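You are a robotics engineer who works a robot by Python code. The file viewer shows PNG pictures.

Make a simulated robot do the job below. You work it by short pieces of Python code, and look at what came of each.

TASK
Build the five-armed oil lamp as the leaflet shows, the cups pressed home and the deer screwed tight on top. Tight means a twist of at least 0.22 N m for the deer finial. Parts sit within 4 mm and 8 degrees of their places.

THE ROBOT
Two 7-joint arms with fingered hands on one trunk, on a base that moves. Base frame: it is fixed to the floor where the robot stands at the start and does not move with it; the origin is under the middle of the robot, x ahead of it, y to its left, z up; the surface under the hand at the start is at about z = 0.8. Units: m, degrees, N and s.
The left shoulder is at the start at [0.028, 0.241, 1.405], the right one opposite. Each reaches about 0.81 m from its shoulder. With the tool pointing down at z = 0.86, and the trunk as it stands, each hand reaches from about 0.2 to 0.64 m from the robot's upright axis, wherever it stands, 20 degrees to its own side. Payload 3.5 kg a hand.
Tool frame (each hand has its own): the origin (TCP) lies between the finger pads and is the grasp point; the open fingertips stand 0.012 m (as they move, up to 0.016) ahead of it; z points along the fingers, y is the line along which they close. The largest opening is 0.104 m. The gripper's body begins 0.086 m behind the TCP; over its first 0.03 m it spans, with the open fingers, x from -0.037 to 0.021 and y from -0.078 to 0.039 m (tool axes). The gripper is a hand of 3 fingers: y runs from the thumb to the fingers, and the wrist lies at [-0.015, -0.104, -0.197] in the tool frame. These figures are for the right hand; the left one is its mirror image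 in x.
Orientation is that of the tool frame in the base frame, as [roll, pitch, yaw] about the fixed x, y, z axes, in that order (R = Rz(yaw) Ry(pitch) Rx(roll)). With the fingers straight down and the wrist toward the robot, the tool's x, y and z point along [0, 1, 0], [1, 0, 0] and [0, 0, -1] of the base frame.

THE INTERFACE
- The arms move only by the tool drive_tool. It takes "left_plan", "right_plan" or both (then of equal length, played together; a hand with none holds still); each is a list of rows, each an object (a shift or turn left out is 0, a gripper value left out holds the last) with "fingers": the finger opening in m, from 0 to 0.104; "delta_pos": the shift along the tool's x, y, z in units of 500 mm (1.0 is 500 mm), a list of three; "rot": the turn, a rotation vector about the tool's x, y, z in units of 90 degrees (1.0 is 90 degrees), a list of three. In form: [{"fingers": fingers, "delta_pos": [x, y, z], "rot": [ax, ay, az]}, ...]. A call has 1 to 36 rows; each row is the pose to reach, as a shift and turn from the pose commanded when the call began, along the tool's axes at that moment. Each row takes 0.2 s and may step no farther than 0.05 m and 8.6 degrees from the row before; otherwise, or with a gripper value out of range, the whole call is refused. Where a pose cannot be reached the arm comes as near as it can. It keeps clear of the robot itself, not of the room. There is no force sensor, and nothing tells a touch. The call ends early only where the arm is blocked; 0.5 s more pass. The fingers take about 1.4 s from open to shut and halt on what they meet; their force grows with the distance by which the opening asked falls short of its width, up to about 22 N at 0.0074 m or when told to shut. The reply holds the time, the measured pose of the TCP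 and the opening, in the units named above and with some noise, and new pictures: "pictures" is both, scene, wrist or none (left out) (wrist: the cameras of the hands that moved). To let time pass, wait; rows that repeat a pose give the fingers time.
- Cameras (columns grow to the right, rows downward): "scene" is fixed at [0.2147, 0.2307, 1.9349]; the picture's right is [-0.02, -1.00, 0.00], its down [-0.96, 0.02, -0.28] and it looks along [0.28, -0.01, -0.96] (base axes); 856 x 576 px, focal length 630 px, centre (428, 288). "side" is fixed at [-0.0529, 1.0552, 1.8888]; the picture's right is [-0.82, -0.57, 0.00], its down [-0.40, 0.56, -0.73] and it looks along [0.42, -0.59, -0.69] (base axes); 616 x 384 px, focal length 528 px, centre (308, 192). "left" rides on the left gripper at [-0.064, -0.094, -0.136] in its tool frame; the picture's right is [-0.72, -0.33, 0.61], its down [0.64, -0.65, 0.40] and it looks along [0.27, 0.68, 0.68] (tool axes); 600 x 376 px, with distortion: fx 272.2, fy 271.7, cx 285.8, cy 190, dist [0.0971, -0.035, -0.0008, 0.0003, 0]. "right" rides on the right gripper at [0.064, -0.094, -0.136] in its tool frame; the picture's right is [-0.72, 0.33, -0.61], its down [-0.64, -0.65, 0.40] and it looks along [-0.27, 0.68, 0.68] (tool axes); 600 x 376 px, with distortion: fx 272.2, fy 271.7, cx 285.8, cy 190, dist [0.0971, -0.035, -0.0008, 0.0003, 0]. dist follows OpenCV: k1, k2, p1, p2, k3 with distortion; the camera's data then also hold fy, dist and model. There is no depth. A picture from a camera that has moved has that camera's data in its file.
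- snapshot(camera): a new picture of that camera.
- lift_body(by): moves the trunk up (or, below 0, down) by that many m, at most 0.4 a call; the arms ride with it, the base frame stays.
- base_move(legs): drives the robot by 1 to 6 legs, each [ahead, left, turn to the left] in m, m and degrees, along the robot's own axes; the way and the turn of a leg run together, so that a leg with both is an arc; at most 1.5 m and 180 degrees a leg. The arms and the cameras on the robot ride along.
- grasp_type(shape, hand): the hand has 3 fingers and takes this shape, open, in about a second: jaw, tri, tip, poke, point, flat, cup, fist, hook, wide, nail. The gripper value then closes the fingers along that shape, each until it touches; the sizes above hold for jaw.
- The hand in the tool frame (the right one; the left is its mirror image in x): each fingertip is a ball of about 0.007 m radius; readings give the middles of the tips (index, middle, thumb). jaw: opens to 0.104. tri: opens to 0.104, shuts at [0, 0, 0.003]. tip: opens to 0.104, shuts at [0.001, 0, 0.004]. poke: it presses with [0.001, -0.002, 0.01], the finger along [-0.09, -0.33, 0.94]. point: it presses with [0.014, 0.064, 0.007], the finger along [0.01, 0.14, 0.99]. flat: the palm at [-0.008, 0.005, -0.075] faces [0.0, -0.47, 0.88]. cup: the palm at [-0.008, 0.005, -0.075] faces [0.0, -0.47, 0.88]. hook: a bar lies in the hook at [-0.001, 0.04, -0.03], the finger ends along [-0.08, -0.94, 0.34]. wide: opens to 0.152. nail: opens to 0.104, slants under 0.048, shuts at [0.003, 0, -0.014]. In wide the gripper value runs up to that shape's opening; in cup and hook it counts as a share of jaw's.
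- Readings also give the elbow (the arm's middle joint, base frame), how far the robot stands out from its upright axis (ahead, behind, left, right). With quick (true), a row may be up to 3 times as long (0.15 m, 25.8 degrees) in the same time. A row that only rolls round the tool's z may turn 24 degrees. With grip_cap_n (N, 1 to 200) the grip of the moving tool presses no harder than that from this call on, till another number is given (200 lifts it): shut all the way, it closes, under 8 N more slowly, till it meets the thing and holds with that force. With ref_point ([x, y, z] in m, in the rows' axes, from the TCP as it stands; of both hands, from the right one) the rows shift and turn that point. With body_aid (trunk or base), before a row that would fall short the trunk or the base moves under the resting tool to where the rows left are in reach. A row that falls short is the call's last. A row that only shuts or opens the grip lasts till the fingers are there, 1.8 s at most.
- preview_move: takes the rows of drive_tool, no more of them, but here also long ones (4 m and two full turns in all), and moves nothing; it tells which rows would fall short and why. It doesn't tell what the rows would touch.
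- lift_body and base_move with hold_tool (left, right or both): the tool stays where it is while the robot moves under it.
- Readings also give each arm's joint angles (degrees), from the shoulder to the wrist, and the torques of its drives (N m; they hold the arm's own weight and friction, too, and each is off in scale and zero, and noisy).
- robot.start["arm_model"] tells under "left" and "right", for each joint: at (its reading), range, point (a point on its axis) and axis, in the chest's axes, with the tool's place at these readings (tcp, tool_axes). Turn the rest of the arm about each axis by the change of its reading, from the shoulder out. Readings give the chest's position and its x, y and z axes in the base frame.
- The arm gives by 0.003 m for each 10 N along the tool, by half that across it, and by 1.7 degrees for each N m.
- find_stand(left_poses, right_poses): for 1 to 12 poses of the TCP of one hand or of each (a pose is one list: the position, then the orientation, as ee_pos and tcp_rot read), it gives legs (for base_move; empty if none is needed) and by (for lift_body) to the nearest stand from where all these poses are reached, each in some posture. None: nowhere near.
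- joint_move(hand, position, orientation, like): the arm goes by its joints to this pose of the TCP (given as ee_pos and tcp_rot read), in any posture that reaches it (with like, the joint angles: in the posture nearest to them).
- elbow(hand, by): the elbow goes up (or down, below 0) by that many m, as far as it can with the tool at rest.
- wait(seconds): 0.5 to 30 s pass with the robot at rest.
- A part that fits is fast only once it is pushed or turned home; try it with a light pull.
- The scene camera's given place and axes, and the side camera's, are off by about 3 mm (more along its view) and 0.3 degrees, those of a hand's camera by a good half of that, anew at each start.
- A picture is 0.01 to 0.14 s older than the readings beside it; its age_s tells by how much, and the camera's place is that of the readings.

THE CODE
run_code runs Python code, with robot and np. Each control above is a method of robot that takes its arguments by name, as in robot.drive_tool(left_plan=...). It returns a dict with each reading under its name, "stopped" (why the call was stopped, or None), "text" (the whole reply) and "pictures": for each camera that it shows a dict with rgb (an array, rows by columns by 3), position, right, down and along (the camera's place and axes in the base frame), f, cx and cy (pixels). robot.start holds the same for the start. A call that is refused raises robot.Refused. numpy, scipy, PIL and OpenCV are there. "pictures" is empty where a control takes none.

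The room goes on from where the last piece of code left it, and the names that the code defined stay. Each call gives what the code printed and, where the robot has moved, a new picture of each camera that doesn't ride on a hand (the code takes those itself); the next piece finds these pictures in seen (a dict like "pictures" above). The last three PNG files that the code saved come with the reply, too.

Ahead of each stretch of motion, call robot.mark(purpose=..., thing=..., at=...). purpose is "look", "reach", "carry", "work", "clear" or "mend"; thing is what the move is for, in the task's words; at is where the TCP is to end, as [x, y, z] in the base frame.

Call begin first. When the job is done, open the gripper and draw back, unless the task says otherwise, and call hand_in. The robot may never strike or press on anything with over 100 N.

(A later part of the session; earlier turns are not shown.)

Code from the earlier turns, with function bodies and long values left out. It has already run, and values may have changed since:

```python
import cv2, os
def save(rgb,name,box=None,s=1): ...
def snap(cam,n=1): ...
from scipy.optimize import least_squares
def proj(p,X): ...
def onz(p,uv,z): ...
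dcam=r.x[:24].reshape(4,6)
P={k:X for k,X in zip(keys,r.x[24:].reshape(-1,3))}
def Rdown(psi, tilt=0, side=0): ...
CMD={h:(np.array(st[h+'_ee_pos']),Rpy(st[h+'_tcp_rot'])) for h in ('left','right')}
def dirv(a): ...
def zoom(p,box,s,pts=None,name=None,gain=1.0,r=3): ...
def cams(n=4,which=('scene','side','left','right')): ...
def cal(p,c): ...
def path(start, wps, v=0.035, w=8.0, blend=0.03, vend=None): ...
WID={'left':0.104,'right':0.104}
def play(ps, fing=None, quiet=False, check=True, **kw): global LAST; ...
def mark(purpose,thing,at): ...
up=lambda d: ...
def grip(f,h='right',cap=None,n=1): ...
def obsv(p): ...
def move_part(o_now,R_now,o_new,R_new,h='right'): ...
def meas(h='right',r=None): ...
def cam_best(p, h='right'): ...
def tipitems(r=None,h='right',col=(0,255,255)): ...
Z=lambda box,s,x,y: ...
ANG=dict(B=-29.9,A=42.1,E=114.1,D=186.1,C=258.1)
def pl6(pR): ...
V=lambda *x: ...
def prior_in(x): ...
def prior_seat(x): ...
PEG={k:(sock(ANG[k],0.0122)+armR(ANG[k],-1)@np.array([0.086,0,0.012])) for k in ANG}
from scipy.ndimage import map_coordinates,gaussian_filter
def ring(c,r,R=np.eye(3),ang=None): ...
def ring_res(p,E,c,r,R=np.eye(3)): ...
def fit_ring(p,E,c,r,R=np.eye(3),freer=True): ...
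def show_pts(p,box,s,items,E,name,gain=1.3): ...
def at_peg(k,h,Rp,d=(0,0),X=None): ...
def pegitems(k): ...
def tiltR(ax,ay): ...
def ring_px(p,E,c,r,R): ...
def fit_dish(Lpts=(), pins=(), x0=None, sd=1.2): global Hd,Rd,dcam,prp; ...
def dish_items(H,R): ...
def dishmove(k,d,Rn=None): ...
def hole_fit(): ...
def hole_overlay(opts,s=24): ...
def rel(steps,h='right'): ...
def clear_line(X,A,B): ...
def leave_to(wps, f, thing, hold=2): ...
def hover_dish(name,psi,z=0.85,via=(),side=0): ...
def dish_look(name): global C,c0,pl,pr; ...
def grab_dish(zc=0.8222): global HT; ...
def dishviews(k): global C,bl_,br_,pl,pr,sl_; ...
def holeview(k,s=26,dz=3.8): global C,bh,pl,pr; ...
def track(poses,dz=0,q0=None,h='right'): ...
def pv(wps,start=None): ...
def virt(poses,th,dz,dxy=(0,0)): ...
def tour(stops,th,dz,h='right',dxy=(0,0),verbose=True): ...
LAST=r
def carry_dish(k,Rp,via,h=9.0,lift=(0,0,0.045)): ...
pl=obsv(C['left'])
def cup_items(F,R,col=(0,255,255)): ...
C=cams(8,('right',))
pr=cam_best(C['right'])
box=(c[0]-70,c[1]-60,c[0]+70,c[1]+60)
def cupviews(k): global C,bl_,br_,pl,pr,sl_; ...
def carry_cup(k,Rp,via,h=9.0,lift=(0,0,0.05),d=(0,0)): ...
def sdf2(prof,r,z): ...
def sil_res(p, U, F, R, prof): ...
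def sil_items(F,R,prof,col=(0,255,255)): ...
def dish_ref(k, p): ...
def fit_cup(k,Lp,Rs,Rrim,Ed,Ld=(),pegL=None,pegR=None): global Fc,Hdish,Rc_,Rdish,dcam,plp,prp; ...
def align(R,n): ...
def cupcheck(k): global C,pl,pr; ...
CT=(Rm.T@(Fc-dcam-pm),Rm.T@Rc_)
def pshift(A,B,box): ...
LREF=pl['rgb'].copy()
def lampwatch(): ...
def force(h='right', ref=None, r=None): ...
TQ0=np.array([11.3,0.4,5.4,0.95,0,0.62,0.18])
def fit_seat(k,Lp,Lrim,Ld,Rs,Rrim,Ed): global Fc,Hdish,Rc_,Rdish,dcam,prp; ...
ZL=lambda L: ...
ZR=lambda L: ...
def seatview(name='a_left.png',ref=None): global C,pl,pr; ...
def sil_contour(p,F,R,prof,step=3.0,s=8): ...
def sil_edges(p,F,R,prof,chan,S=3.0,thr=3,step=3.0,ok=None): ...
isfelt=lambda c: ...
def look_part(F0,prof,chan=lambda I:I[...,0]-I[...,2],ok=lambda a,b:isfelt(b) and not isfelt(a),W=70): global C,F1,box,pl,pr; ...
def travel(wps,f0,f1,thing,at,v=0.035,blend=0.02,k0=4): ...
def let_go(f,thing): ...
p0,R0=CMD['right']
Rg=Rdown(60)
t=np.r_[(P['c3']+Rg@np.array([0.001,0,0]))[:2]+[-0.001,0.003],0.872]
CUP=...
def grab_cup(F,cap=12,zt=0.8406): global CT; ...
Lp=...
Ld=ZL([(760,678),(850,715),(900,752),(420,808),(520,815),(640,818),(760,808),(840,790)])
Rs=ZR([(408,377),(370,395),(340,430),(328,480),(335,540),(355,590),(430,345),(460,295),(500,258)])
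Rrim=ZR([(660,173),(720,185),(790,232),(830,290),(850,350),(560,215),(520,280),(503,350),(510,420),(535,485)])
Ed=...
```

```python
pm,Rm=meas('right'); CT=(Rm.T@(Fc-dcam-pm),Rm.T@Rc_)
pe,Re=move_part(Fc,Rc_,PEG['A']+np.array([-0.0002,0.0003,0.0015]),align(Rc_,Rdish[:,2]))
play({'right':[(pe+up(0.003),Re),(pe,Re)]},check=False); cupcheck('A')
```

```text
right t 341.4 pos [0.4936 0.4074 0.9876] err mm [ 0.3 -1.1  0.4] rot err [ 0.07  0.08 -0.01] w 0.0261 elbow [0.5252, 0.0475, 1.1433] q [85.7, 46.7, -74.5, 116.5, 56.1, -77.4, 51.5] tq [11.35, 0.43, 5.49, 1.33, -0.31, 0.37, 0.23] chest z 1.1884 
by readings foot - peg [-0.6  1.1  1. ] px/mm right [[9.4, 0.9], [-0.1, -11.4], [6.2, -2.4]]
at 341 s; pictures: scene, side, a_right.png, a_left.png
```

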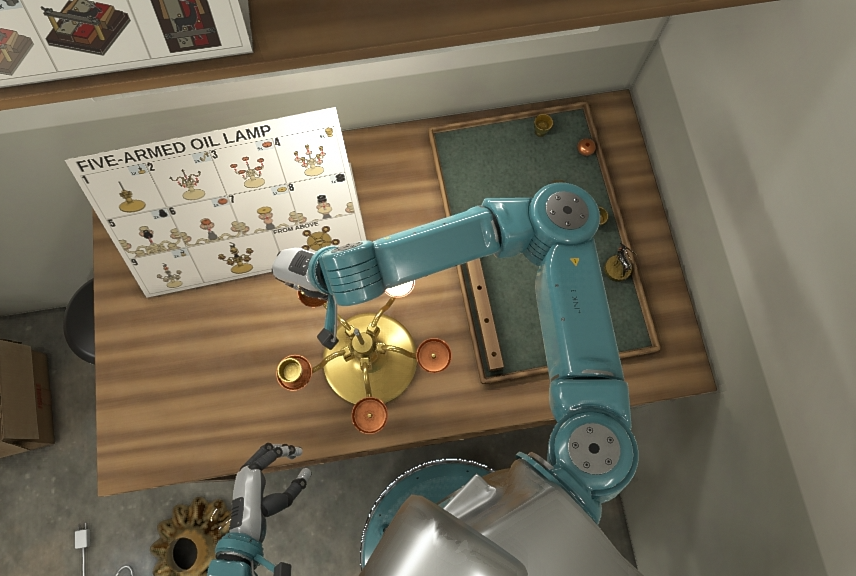

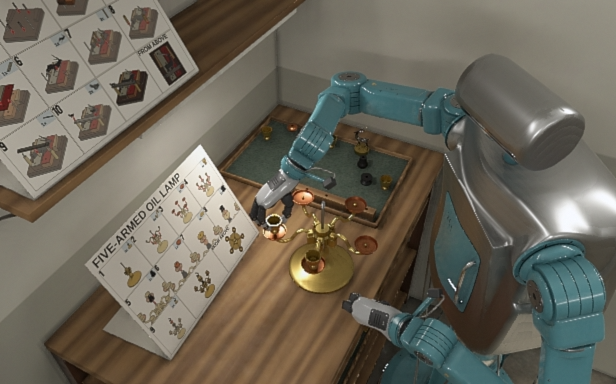

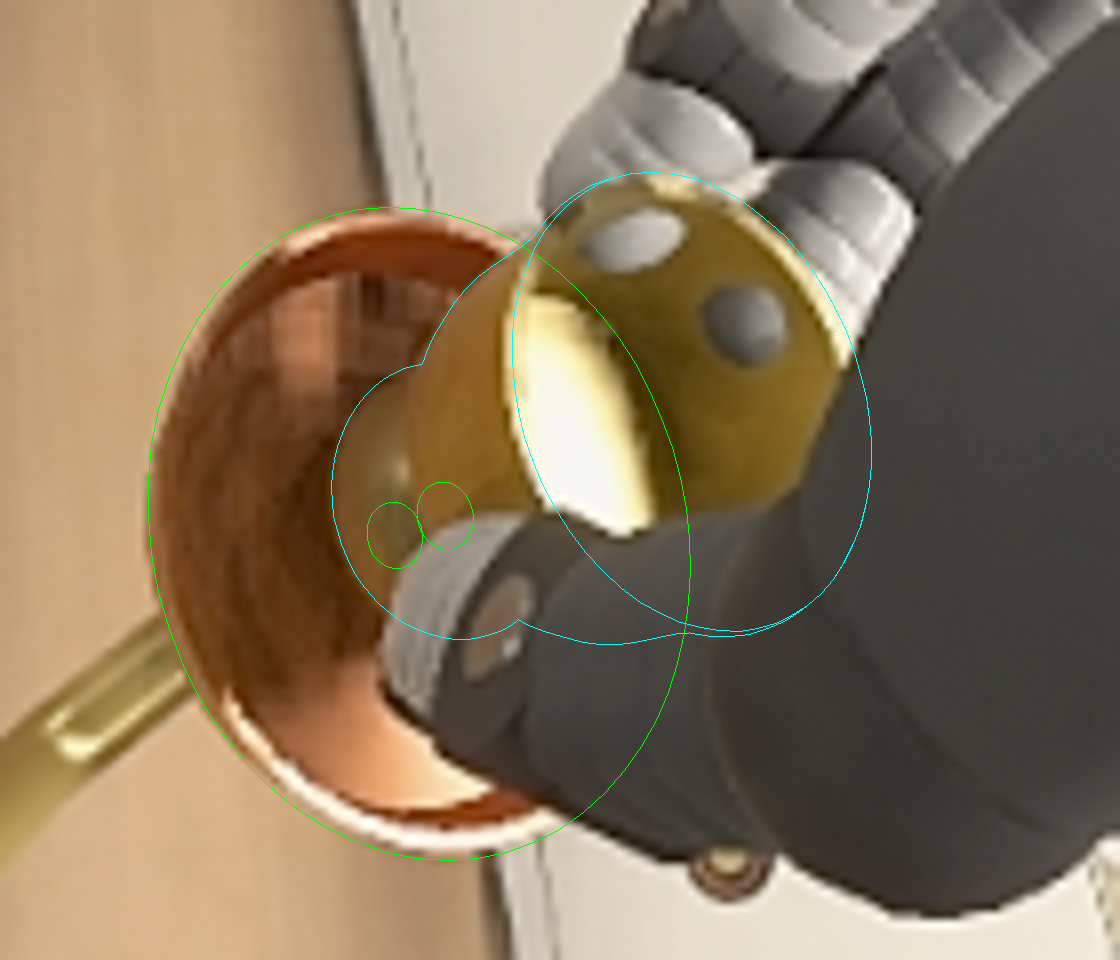

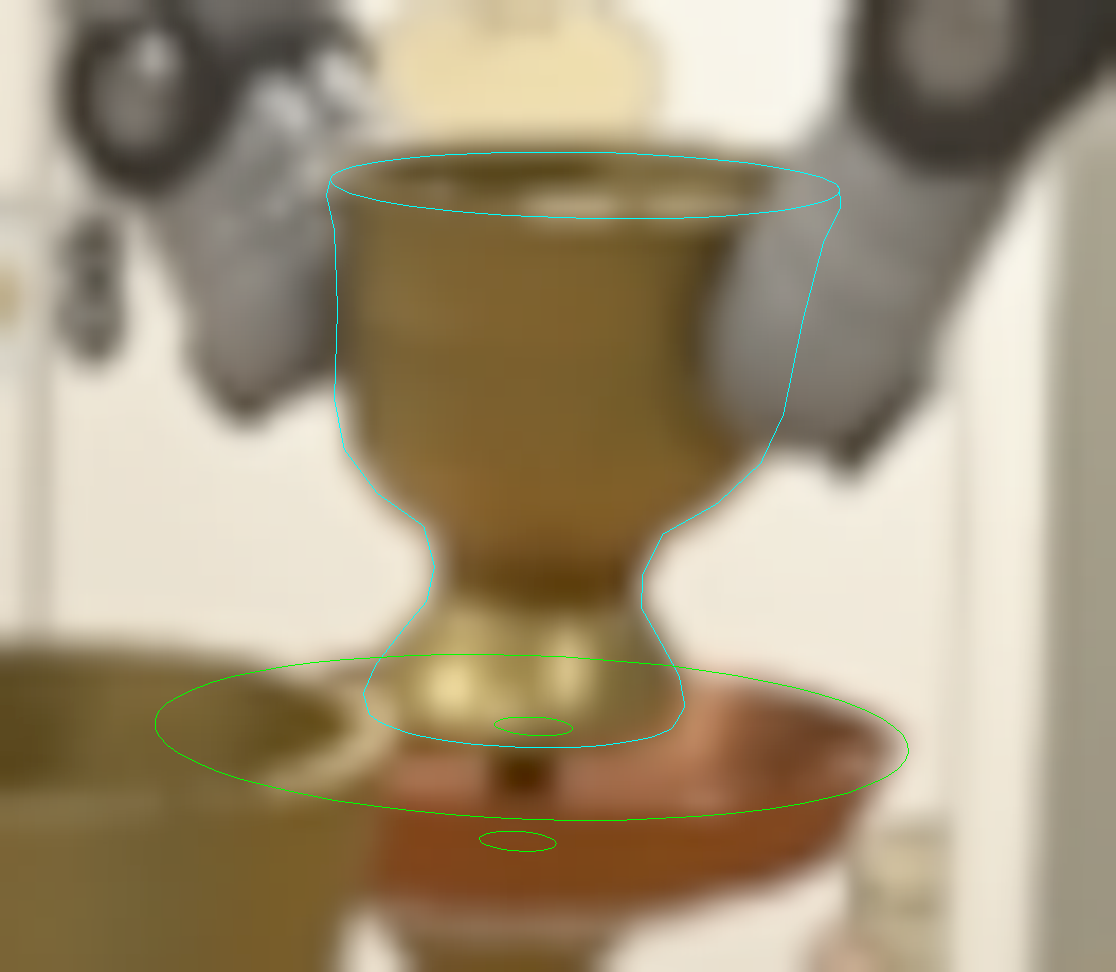

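```python
def tqnow(h='right'): return np.array(LAST[h+'_joint torques'])
def press_cup(k,d,h0,deep=18.5,back=11.0):
    global TQ0,LREF,Lpress,Lseat
    TQ0=tqnow(); R0img=pr['rgb'].copy(); LREF=pl['rgb'].copy(); pm,Rm=meas('right')
    c=proj(pr,pm+Rm@CT[0]+up(0.034))[0]; rb=(c[0]-26,c[1]-16,c[0]-6,c[1]+4)
    mark('work','cup',CMD['right'][0]-up((h0+8)/1000))
    play({'right':rel([(d[0],d[1],-h0*0.6),(d[0],d[1],-h0-1.6),(d[0],d[1],-h0-4.0)])},check=False)
    s=pshift(R0img,snap('right',4)['rgb'],rb); Fv=force(ref=TQ0)[0]; print('cup shift in hand px',s.round(2),'force',Fv)
    if not (np.linalg.norm(s)<1.3 and Fv[2]>-2.5): cupcheck(k); print('CAUGHT?'); return False
    Lseat=snap('left',6)['rgb']; o=np.r_[dirv(ANG[k])[:2]*0.8,0]
    play({'right':rel([o*0+(0,0,-3.5),o*0.4+(0,0,-7.5),o*0.7+(0,0,-11.5),o+(0,0,-(deep-4))])},{'right':[0.018]*4},check=False,grip_cap_n=20)
    Lpress=snap('left',6)['rgb']; print('press force',force(ref=TQ0)[0]); pl['rgb']=Lpress; lampwatch()
    play({'right':rel([-o*0.4+(0,0,4.0),-o+(0,0,8.2),-o*1.3+(0,0,back)])},check=False,grip_cap_n=8)
    seatview(); print('pull force',force(ref=TQ0)[0]); sc=min(sl_,620/(bl_[2]-bl_[0]))
    save(np.hstack([zoom({'rgb':im},(bl_[0],bl_[1]+4,bl_[2],bl_[3]+8),sc,gain=1.3) for im in (Lseat,Lpress,pl['rgb'])]),'a_left.png'); return True
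print(dirv(42)); press_cup('A',(0.5,-0.5),1.2)
```

```text
[0.7431 0.6691 0.    ]
right t 342.3 pos [0.4951 0.4071 0.9835] err mm [ 1.3 -0.9  1.4] rot err [ 0.08  0.18 -0.02] w 0.0261 elbow [0.5249, 0.0464, 1.1399] q [85.1, 46.8, -74.7, 116.2, 55.5, -76.8, 51.4] tq [11.55, 0.34, 5.54, 0.94, -0.32, 0.51, 0.18] chest z 1.1884 
cup shift in hand px [0.5  0.39] force [ 0.3  0.6 -0.2]
right t 343.6 pos [0.4958 0.4074 0.9736] err mm [ 1.4 -1.2  6. ] rot err [ 0.39 -0.1  -0.04] w 0.0239 elbow [0.5218, 0.0447, 1.1334] q [83.7, 46.7, -75.1, 116.0, 53.8, -75.6, 51.6] tq [7.57, 2.13, 2.49, 0.29, 0.16, -0.54, 0.08] chest z 1.1881 
press force [ 1.2 -1.6 -7.6]
lamp px {'leaflet': [0.06, 0.22], 'rodtop': [-0.54, -0.34], 'hub': [-0.44, -0.37], 'baseR': [-0.4, -0.57], 'baseL': [-0.2, -0.46]}
right t 344.6 pos [0.4946 0.4064 0.98  ] err mm [ 1.  -1.4  1.4] rot err [ 0.26  0.09 -0.11] w 0.0247 elbow [0.5226, 0.0461, 1.1391] q [84.4, 46.9, -74.5, 116.5, 54.9, -76.7, 51.5] tq [12.02, 1.4, 5.84, 1.42, -0.28, 0.5, 0.17] chest z 1.1873 
pull force [-0.2 -0.4  1.2]
at 345 s; pictures: scene, side, a_right.png, a_left.png
```

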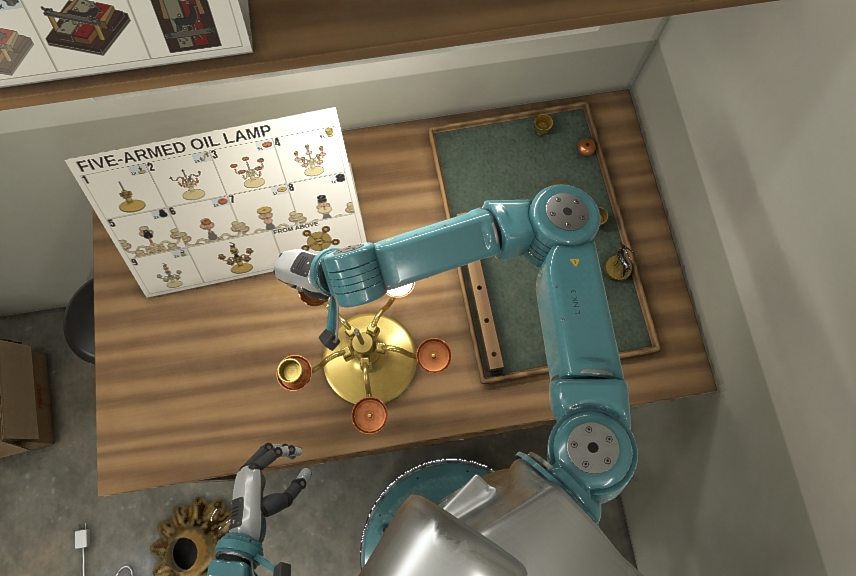

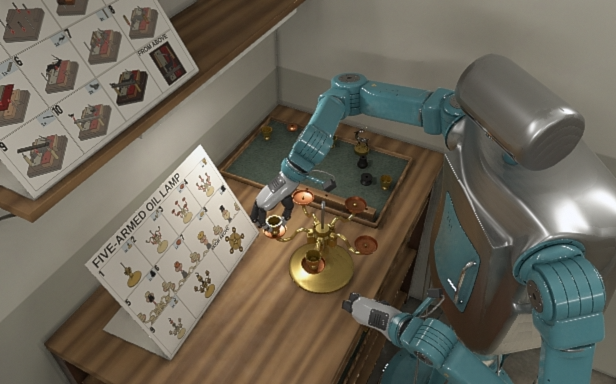

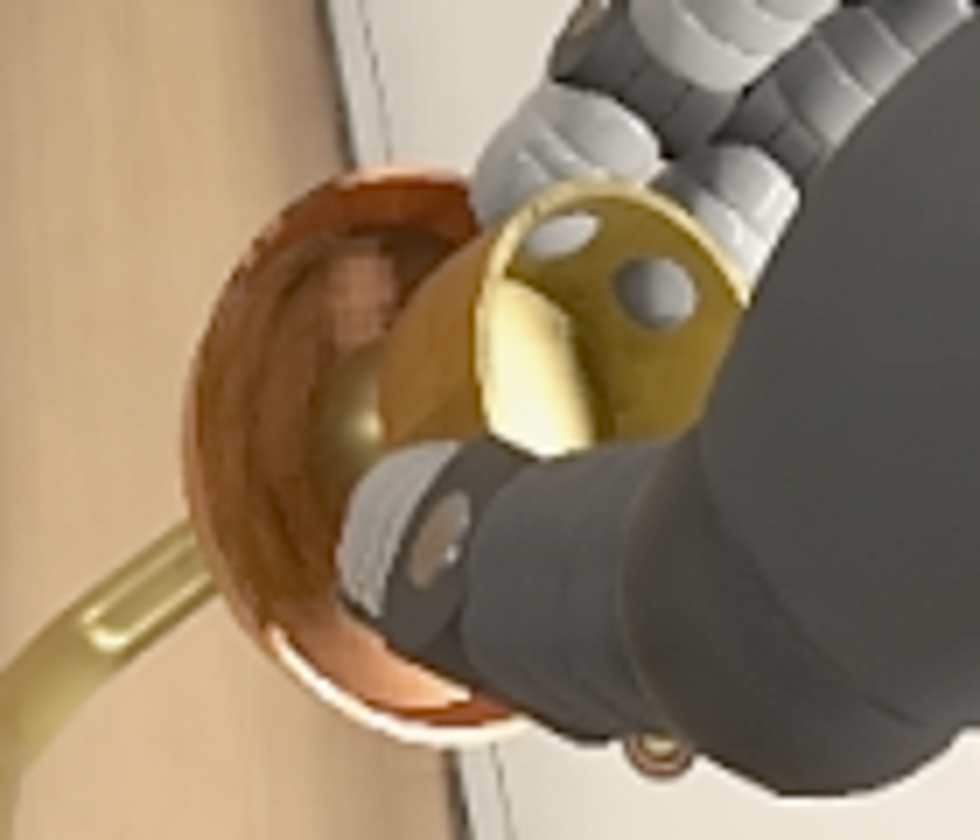

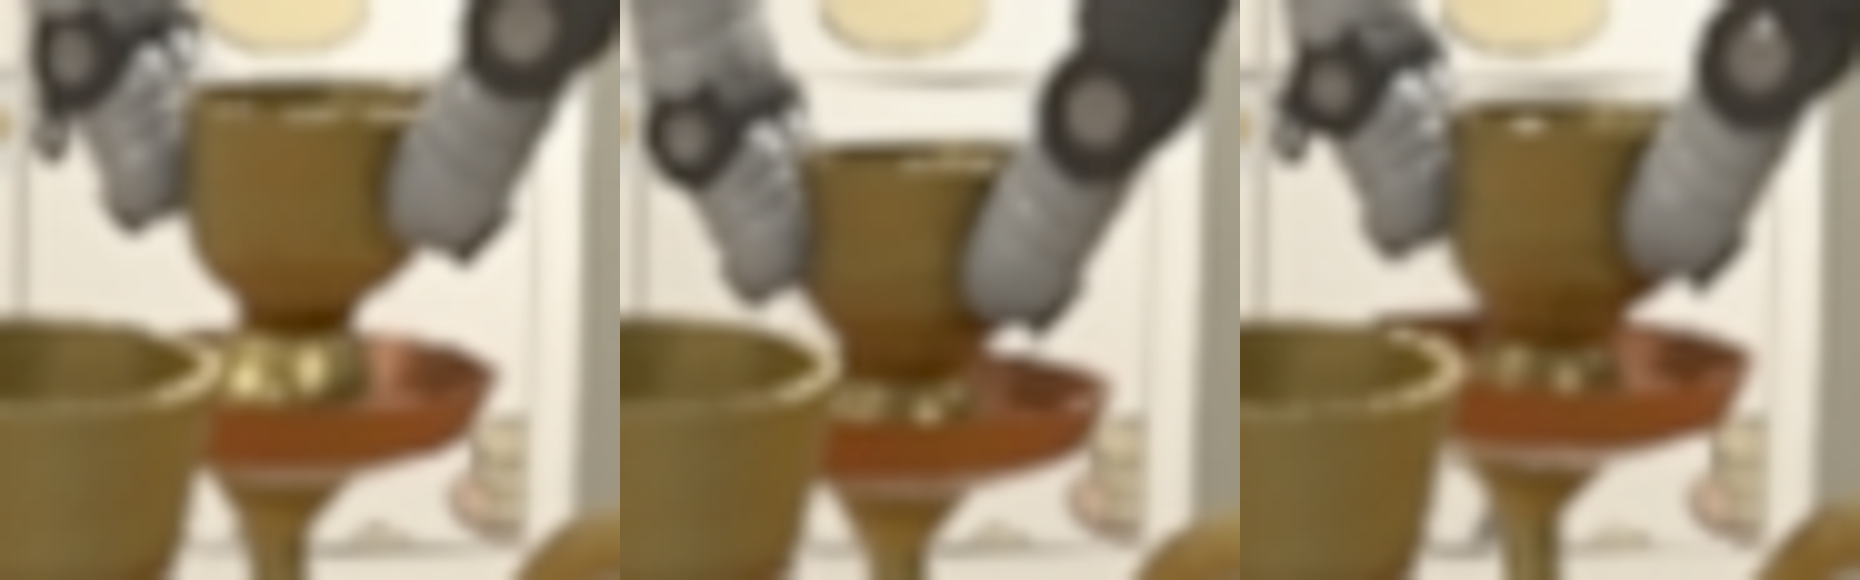

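```python
ps_=cal(seen['scene'],'scene'); wl=[onz(ps_,u,0.8) for u in [(420,121),(600,94)]]; print('table back edge',wl)
u=(wl[1]-wl[0])[:2]; u/=np.linalg.norm(u); gap=(wl[0]-P['c2'])[:2]@np.array([-u[1],u[0]]); print('c2 to wall',gap); assert gap>0.062
def ease_and_let_go(k,dn=4.2):
    o=np.r_[dirv(ANG[k])[:2]*0.4,0]; p0,R0=CMD['right']; mark('clear','cup',p0+up(0.04))
    play({'right':rel([o*0.5+(0,0,-dn*0.55),o+(0,0,-dn),o+(0,0,-dn)])},{'right':[WID['right'],WID['right'],0.054]},check=False,quiet=True)
ease_and_let_go('A')
p0,R0=CMD['right']; Rg=Rdown(3); t=np.r_[(P['c2']+Rg@np.array([0.001,0,0]))[:2]+[-0.001,0.002],0.868]
travel([(p0+up(0.05),R0),(np.array([0.57,0.30,1.03]),Rdown(45)),(np.array([0.72,0.10,0.97]),Rdown(15)),(t+up(0.045),Rg),(t,Rg)],0.054,0.052,'cup',np.r_[t[:2],0.84])
look_part(np.r_[P['c2'][:2],0.809],CUP); save(pl['rgb'],'a_left.png',box=(270,30,480,170),s=7)
```

```text
table back edge [array([0.8987, 0.2261, 0.8   ]), array([ 0.9521, -0.1461,  0.8   ])]
c2 to wall 0.06936188839048213
right t 351.3 pos [ 0.863  -0.0134  0.8707] err mm [ 0.8 -1.3  2.7] rot err [ 0.37 -0.07  0.06] w 0.0525 elbow [0.4957, -0.0916, 1.1361] q [70.2, 72.2, -75.6, 48.2, 78.8, -40.0, 22.1] tq [9.07, 6.86, 4.35, 0.05, 0.04, 0.56, 0.17] chest z 1.1886 
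21 rows
part at [ 0.8638 -0.014   0.809 ] n 32 res 0.12 mean -0.07 in tool [-1.1  0.7 61.7]
[172 198 312 318]
at 351 s; pictures: scene, side, a_right.png, a_left.png
```

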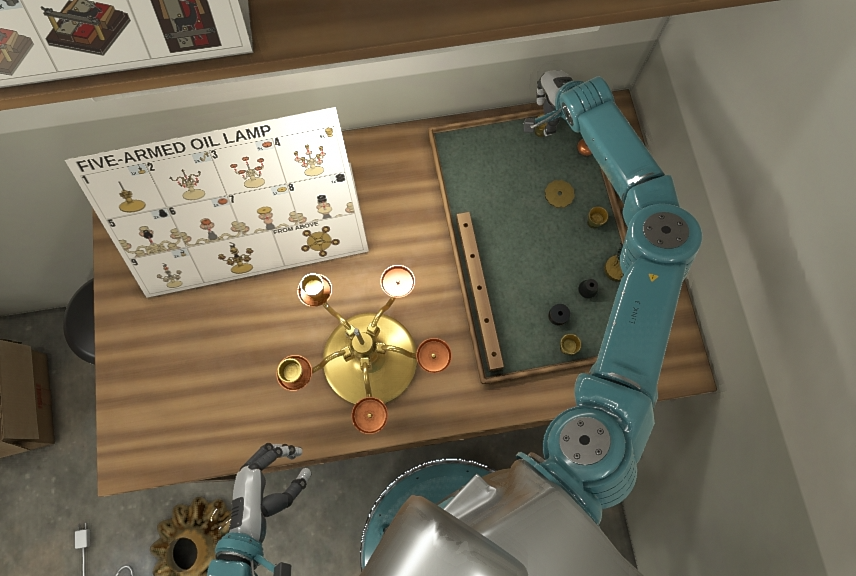

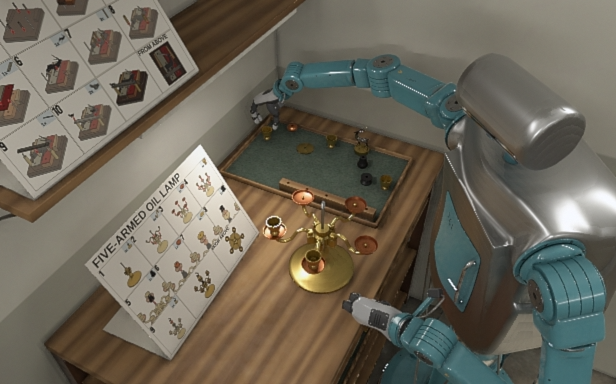

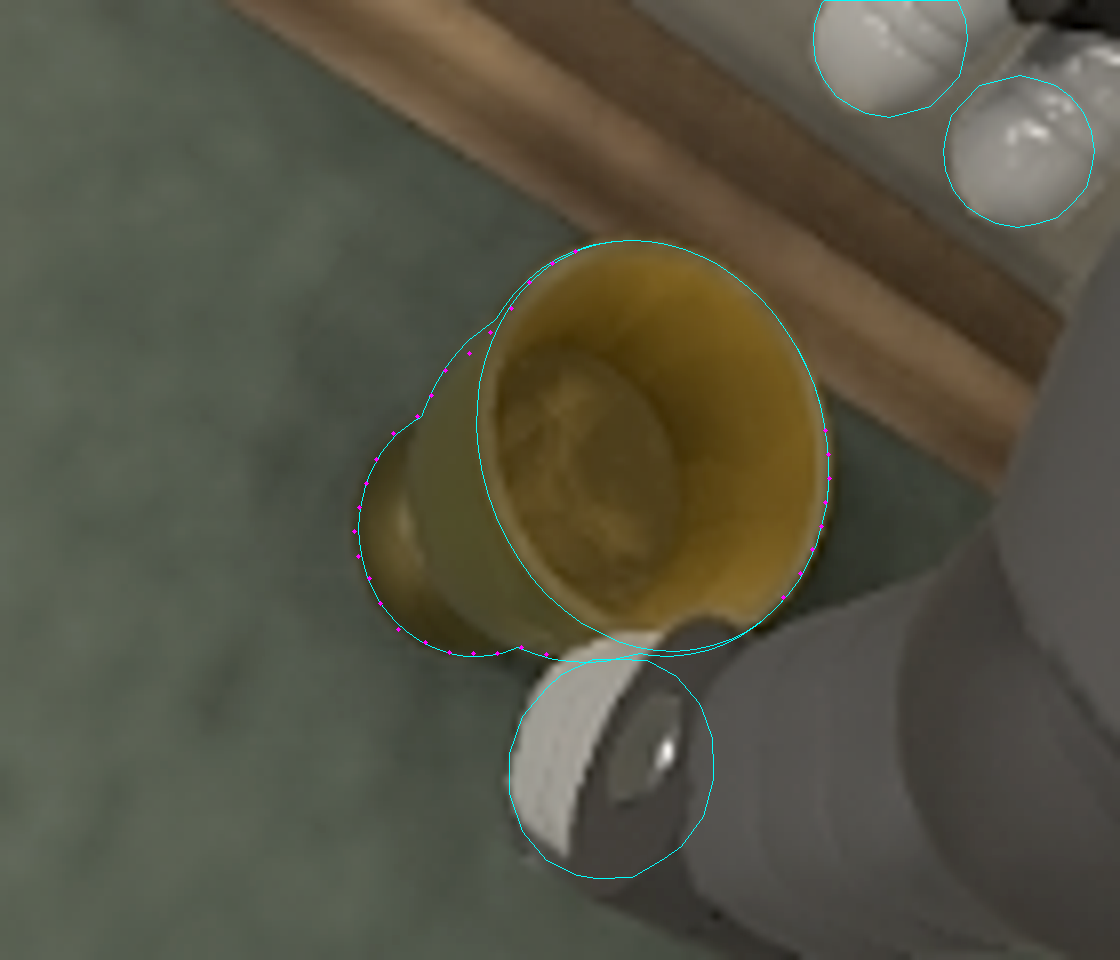

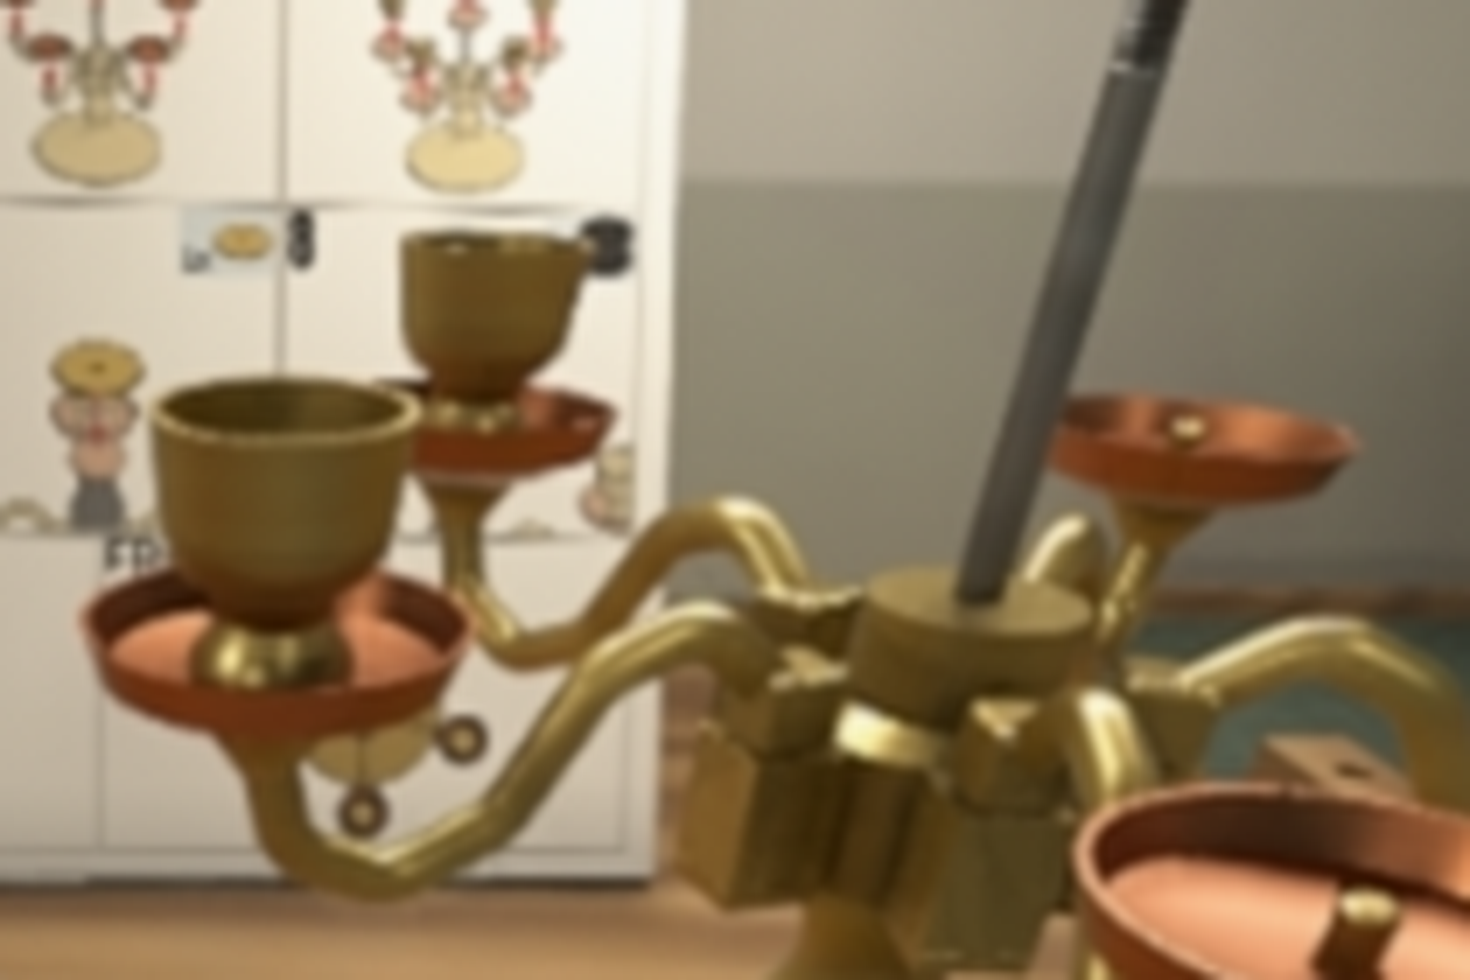

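```python
Lfree=pl['rgb'].copy(); Sfree=C['scene']; Dfree=C['side']
grab_cup(F1)
carry_cup('B',Rdown(75),[(np.array([0.68,0.12,0.99]),Rdown(40))],h=7,d=(-2.5,1.5))
```

```text
right t 352.4 pos [ 0.8615 -0.014   0.8386] err mm [-1.4 -1.9  1.2] rot err [ 0.35 -0.03  0.05] w 0.0432 elbow [0.4951, -0.0753, 1.1219] q [66.3, 68.9, -75.0, 43.2, 81.4, -35.9, 19.8] tq [9.05, 8.72, 3.58, 0.12, 0.03, 0.62, 0.21] chest z 1.1886 
cup in tool [-0.3  2.3 29.6]
right t 353.7 pos [ 0.8616 -0.0141  0.8387] err mm [-1.4 -2.   1.3] rot err [ 0.34 -0.03  0.04] w 0.0297 elbow [0.4951, -0.0753, 1.1219] q [66.3, 68.9, -75.1, 43.2, 81.3, -35.9, 19.9] tq [8.73, 7.96, 3.75, -0.05, 0.08, 0.7, 0.19] chest z 1.1886 
tips [[0.0063, 0.0213, 0.0029], [-0.0117, 0.0203, 0.0024], [-0.0002, -0.0201, 0.0014]]
right t 358.0 pos [0.5084 0.2693 0.9943] err mm [-0.4 -1.   2.4] rot err [ 0.02  0.14 -0.04] w 0.0259 elbow [0.4825, -0.1151, 1.1677] q [78.8, 78.7, -68.0, 129.6, 76.7, -59.6, 21.0] tq [6.88, 3.15, 4.95, 0.93, -0.03, 0.77, 0.23] chest z 1.189 
19 [[0.0058, 0.0192, 0.0038], [-0.0106, 0.0178, 0.0029], [0.0018, -0.0202, 0.0027]]
[195 190 335 310] [413  50 475 104] 18
at 358 s; pictures: scene, side, a_right.png, a_left.png
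```

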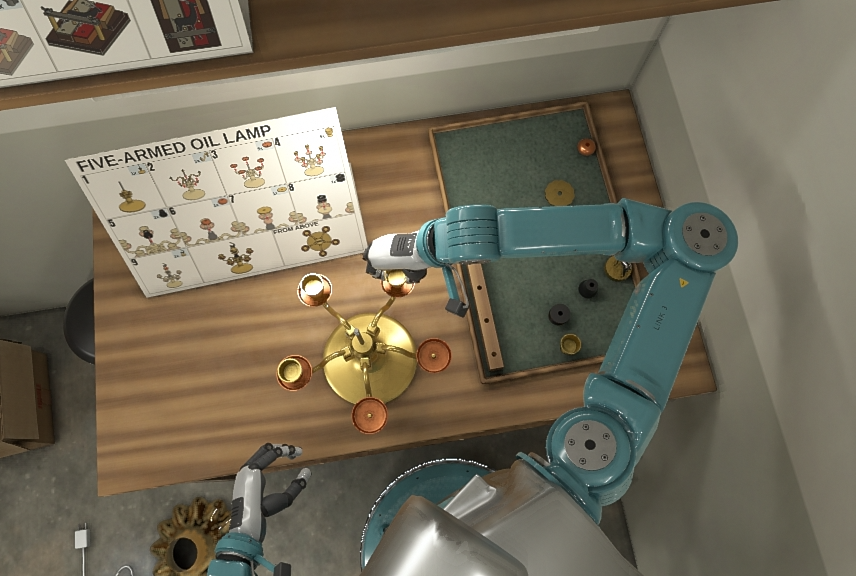

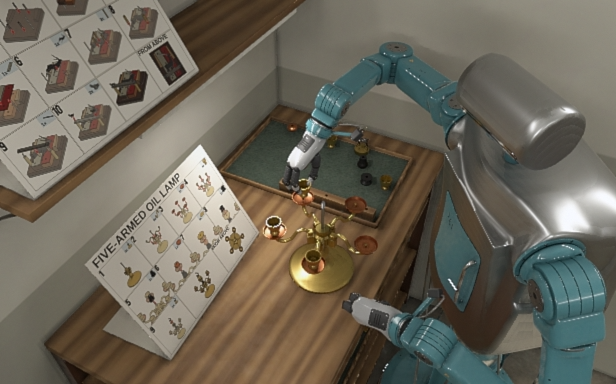

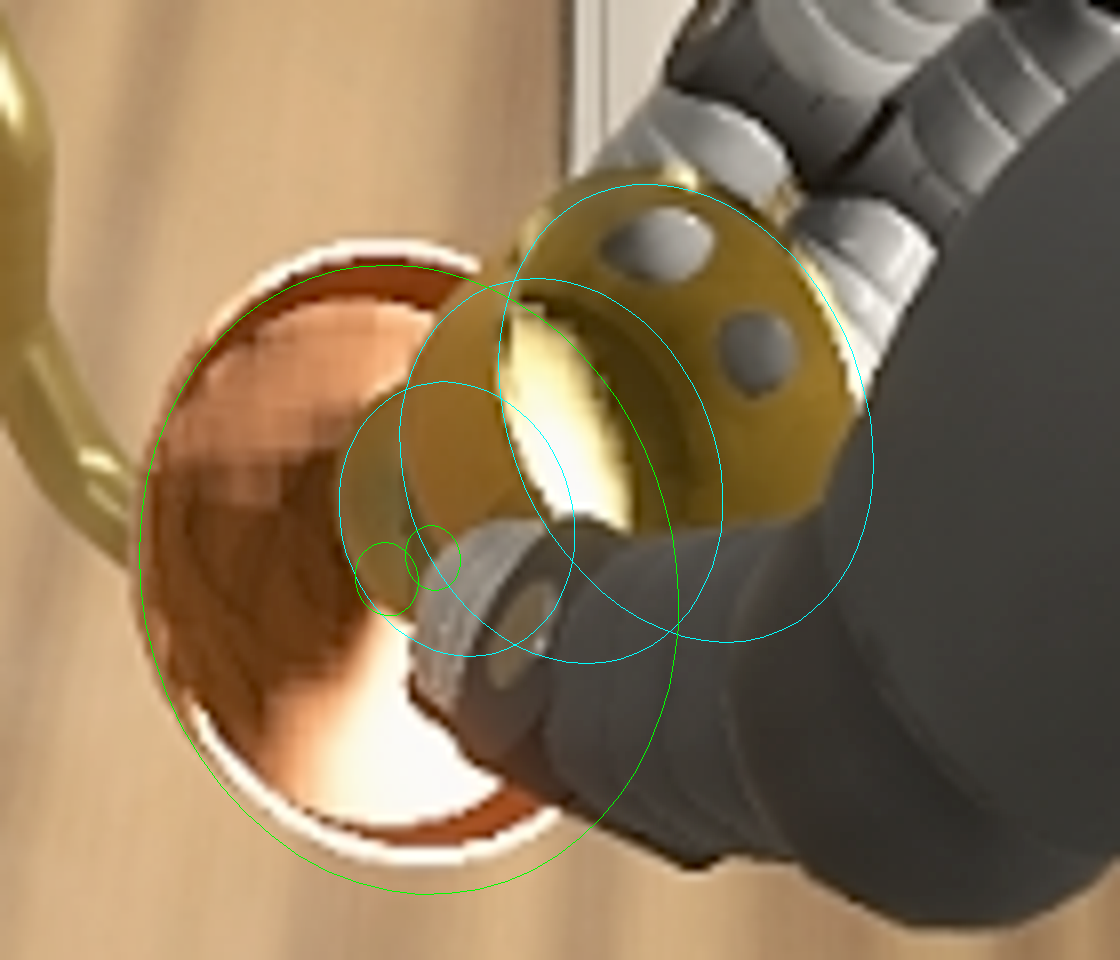

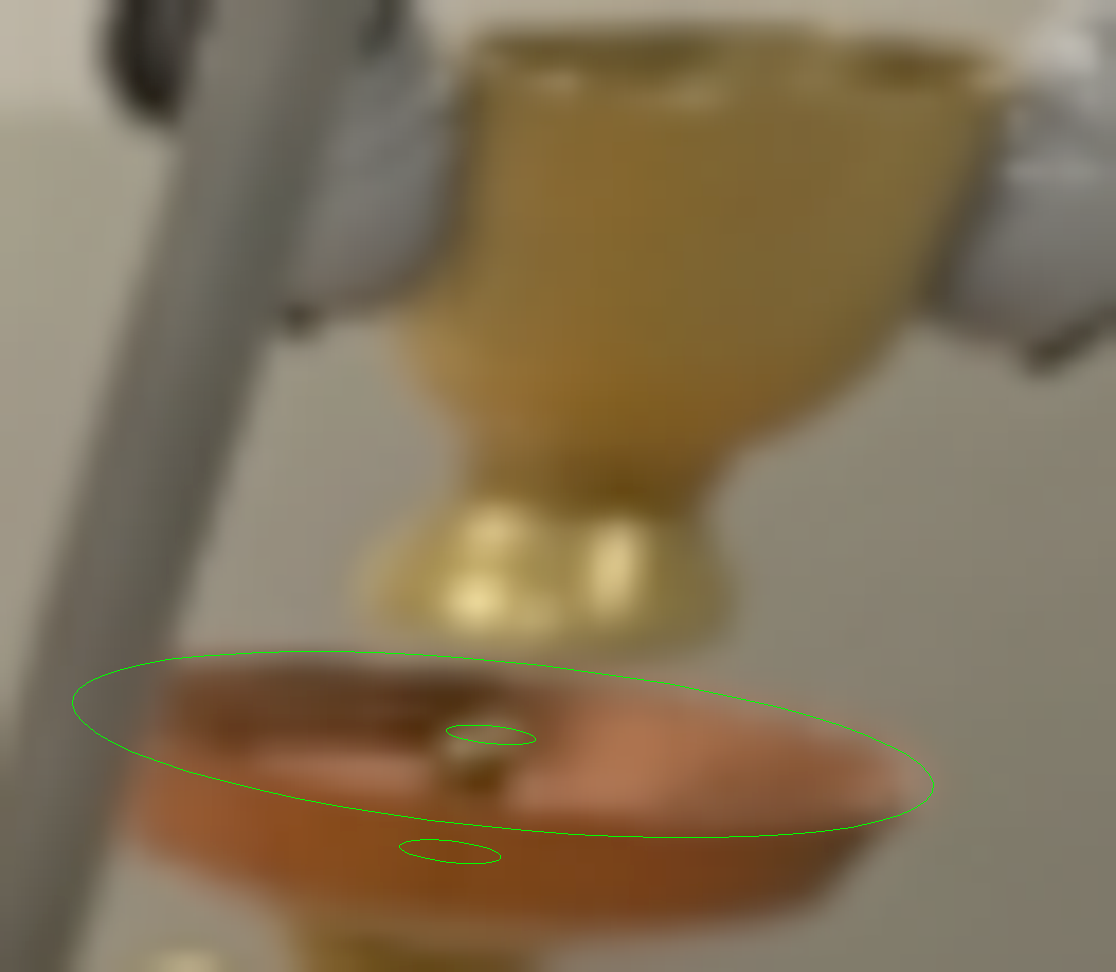

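```python
Lp=ZL([(390,330),(415,385),(460,440),(465,480),(410,525),(355,585),(735,610),(715,535),(705,505),(735,460),(800,428),(870,368),(905,320),(560,22),(700,22),(840,27),(520,650),(620,660)])
Ld=ZL([(220,658),(340,658),(760,705),(860,742),(925,785),(260,783),(380,803),(520,815),(660,824),(800,822)])
Rs=ZR([(400,392),(365,412),(342,450),(333,500),(345,555),(375,605),(425,340),(450,305),(485,268)])
Rrim=ZR([(640,165),(690,168),(750,195),(810,255),(850,330),(865,395),(560,190),(520,235),(497,310),(495,390),(515,460),(545,510)])
Ed=ZR([(370,238),(430,243),(478,260),(290,255),(220,310),(160,405),(132,510),(135,600),(165,690),(230,785),(320,848),(420,866),(500,848),(560,815)])
fit_cup('B',Lp,Rs,Rrim,Ed,Ld,pegL=Z(bl_,sl_,466,790))
```

```text
foot - peg [-1.6 -0.2  8.5] tilt [-0.9  1.3] cam off [ 2.5 -0.9 -1.8] dish [-0.1  0.2  0.1] [ 1.2 -0.4] foot in tool [-0.3  0.4 28.7] rms 0.89
at 358 s; pictures: a_right.png, a_left.png
```

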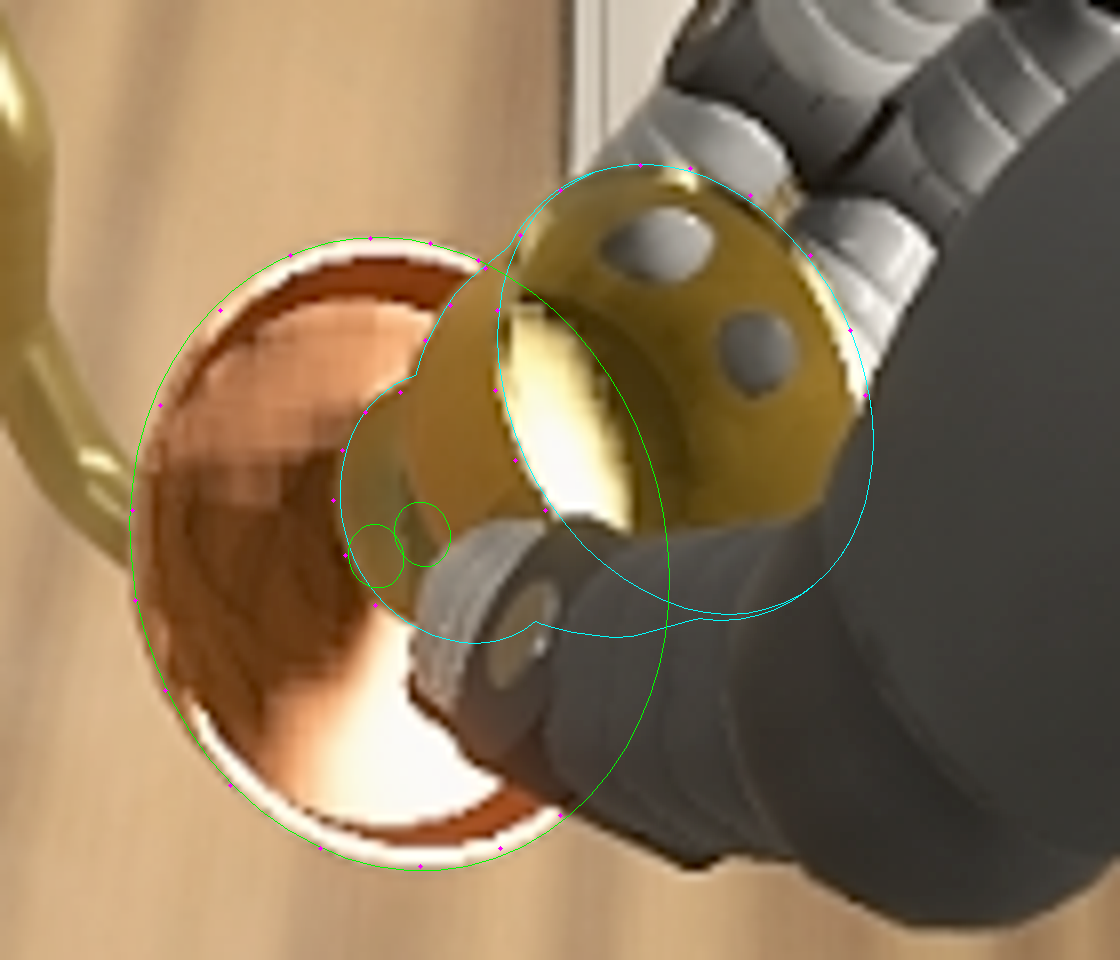

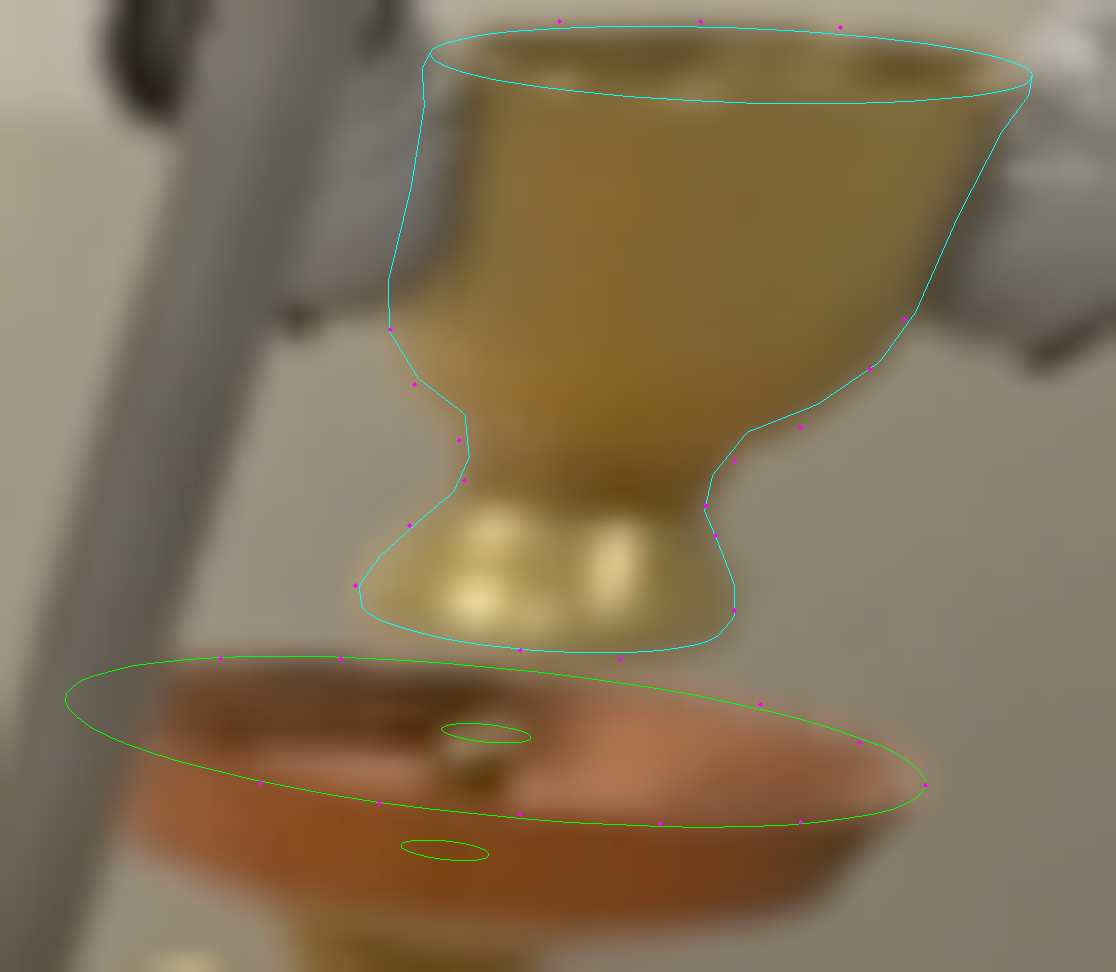

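```python
def centre_cup(k,d=(0,0),h=1.6):
    global CT
    pm,Rm=meas('right'); CT=(Rm.T@(Fc-dcam-pm),Rm.T@Rc_)
    pe,Re=move_part(Fc,Rc_,PEG[k]+np.array([d[0],d[1],h])/1000,align(Rc_,Rdish[:,2]))
    play({'right':[(pe+up(0.003),Re),(pe,Re)]},check=False); cupcheck(k)
centre_cup('B',(0,0))
```

```text
right t 358.8 pos [0.512  0.2686 0.9854] err mm [ 0.5 -1.   0.3] rot err [ 0.29 -0.14 -0.06] w 0.0257 elbow [0.4801, -0.1202, 1.1668] q [76.9, 80.2, -68.5, 128.3, 78.3, -55.2, 18.8] tq [6.85, 3.83, 5.08, 0.7, 0.01, 0.75, 0.17] chest z 1.1889 
by readings foot - peg [ 1.1  0.2 -0.3] px/mm right [[9.7, 3.8], [2.1, -10.6], [5.8, -3.3]]
at 359 s; pictures: scene, side, a_right.png, a_left.png
```

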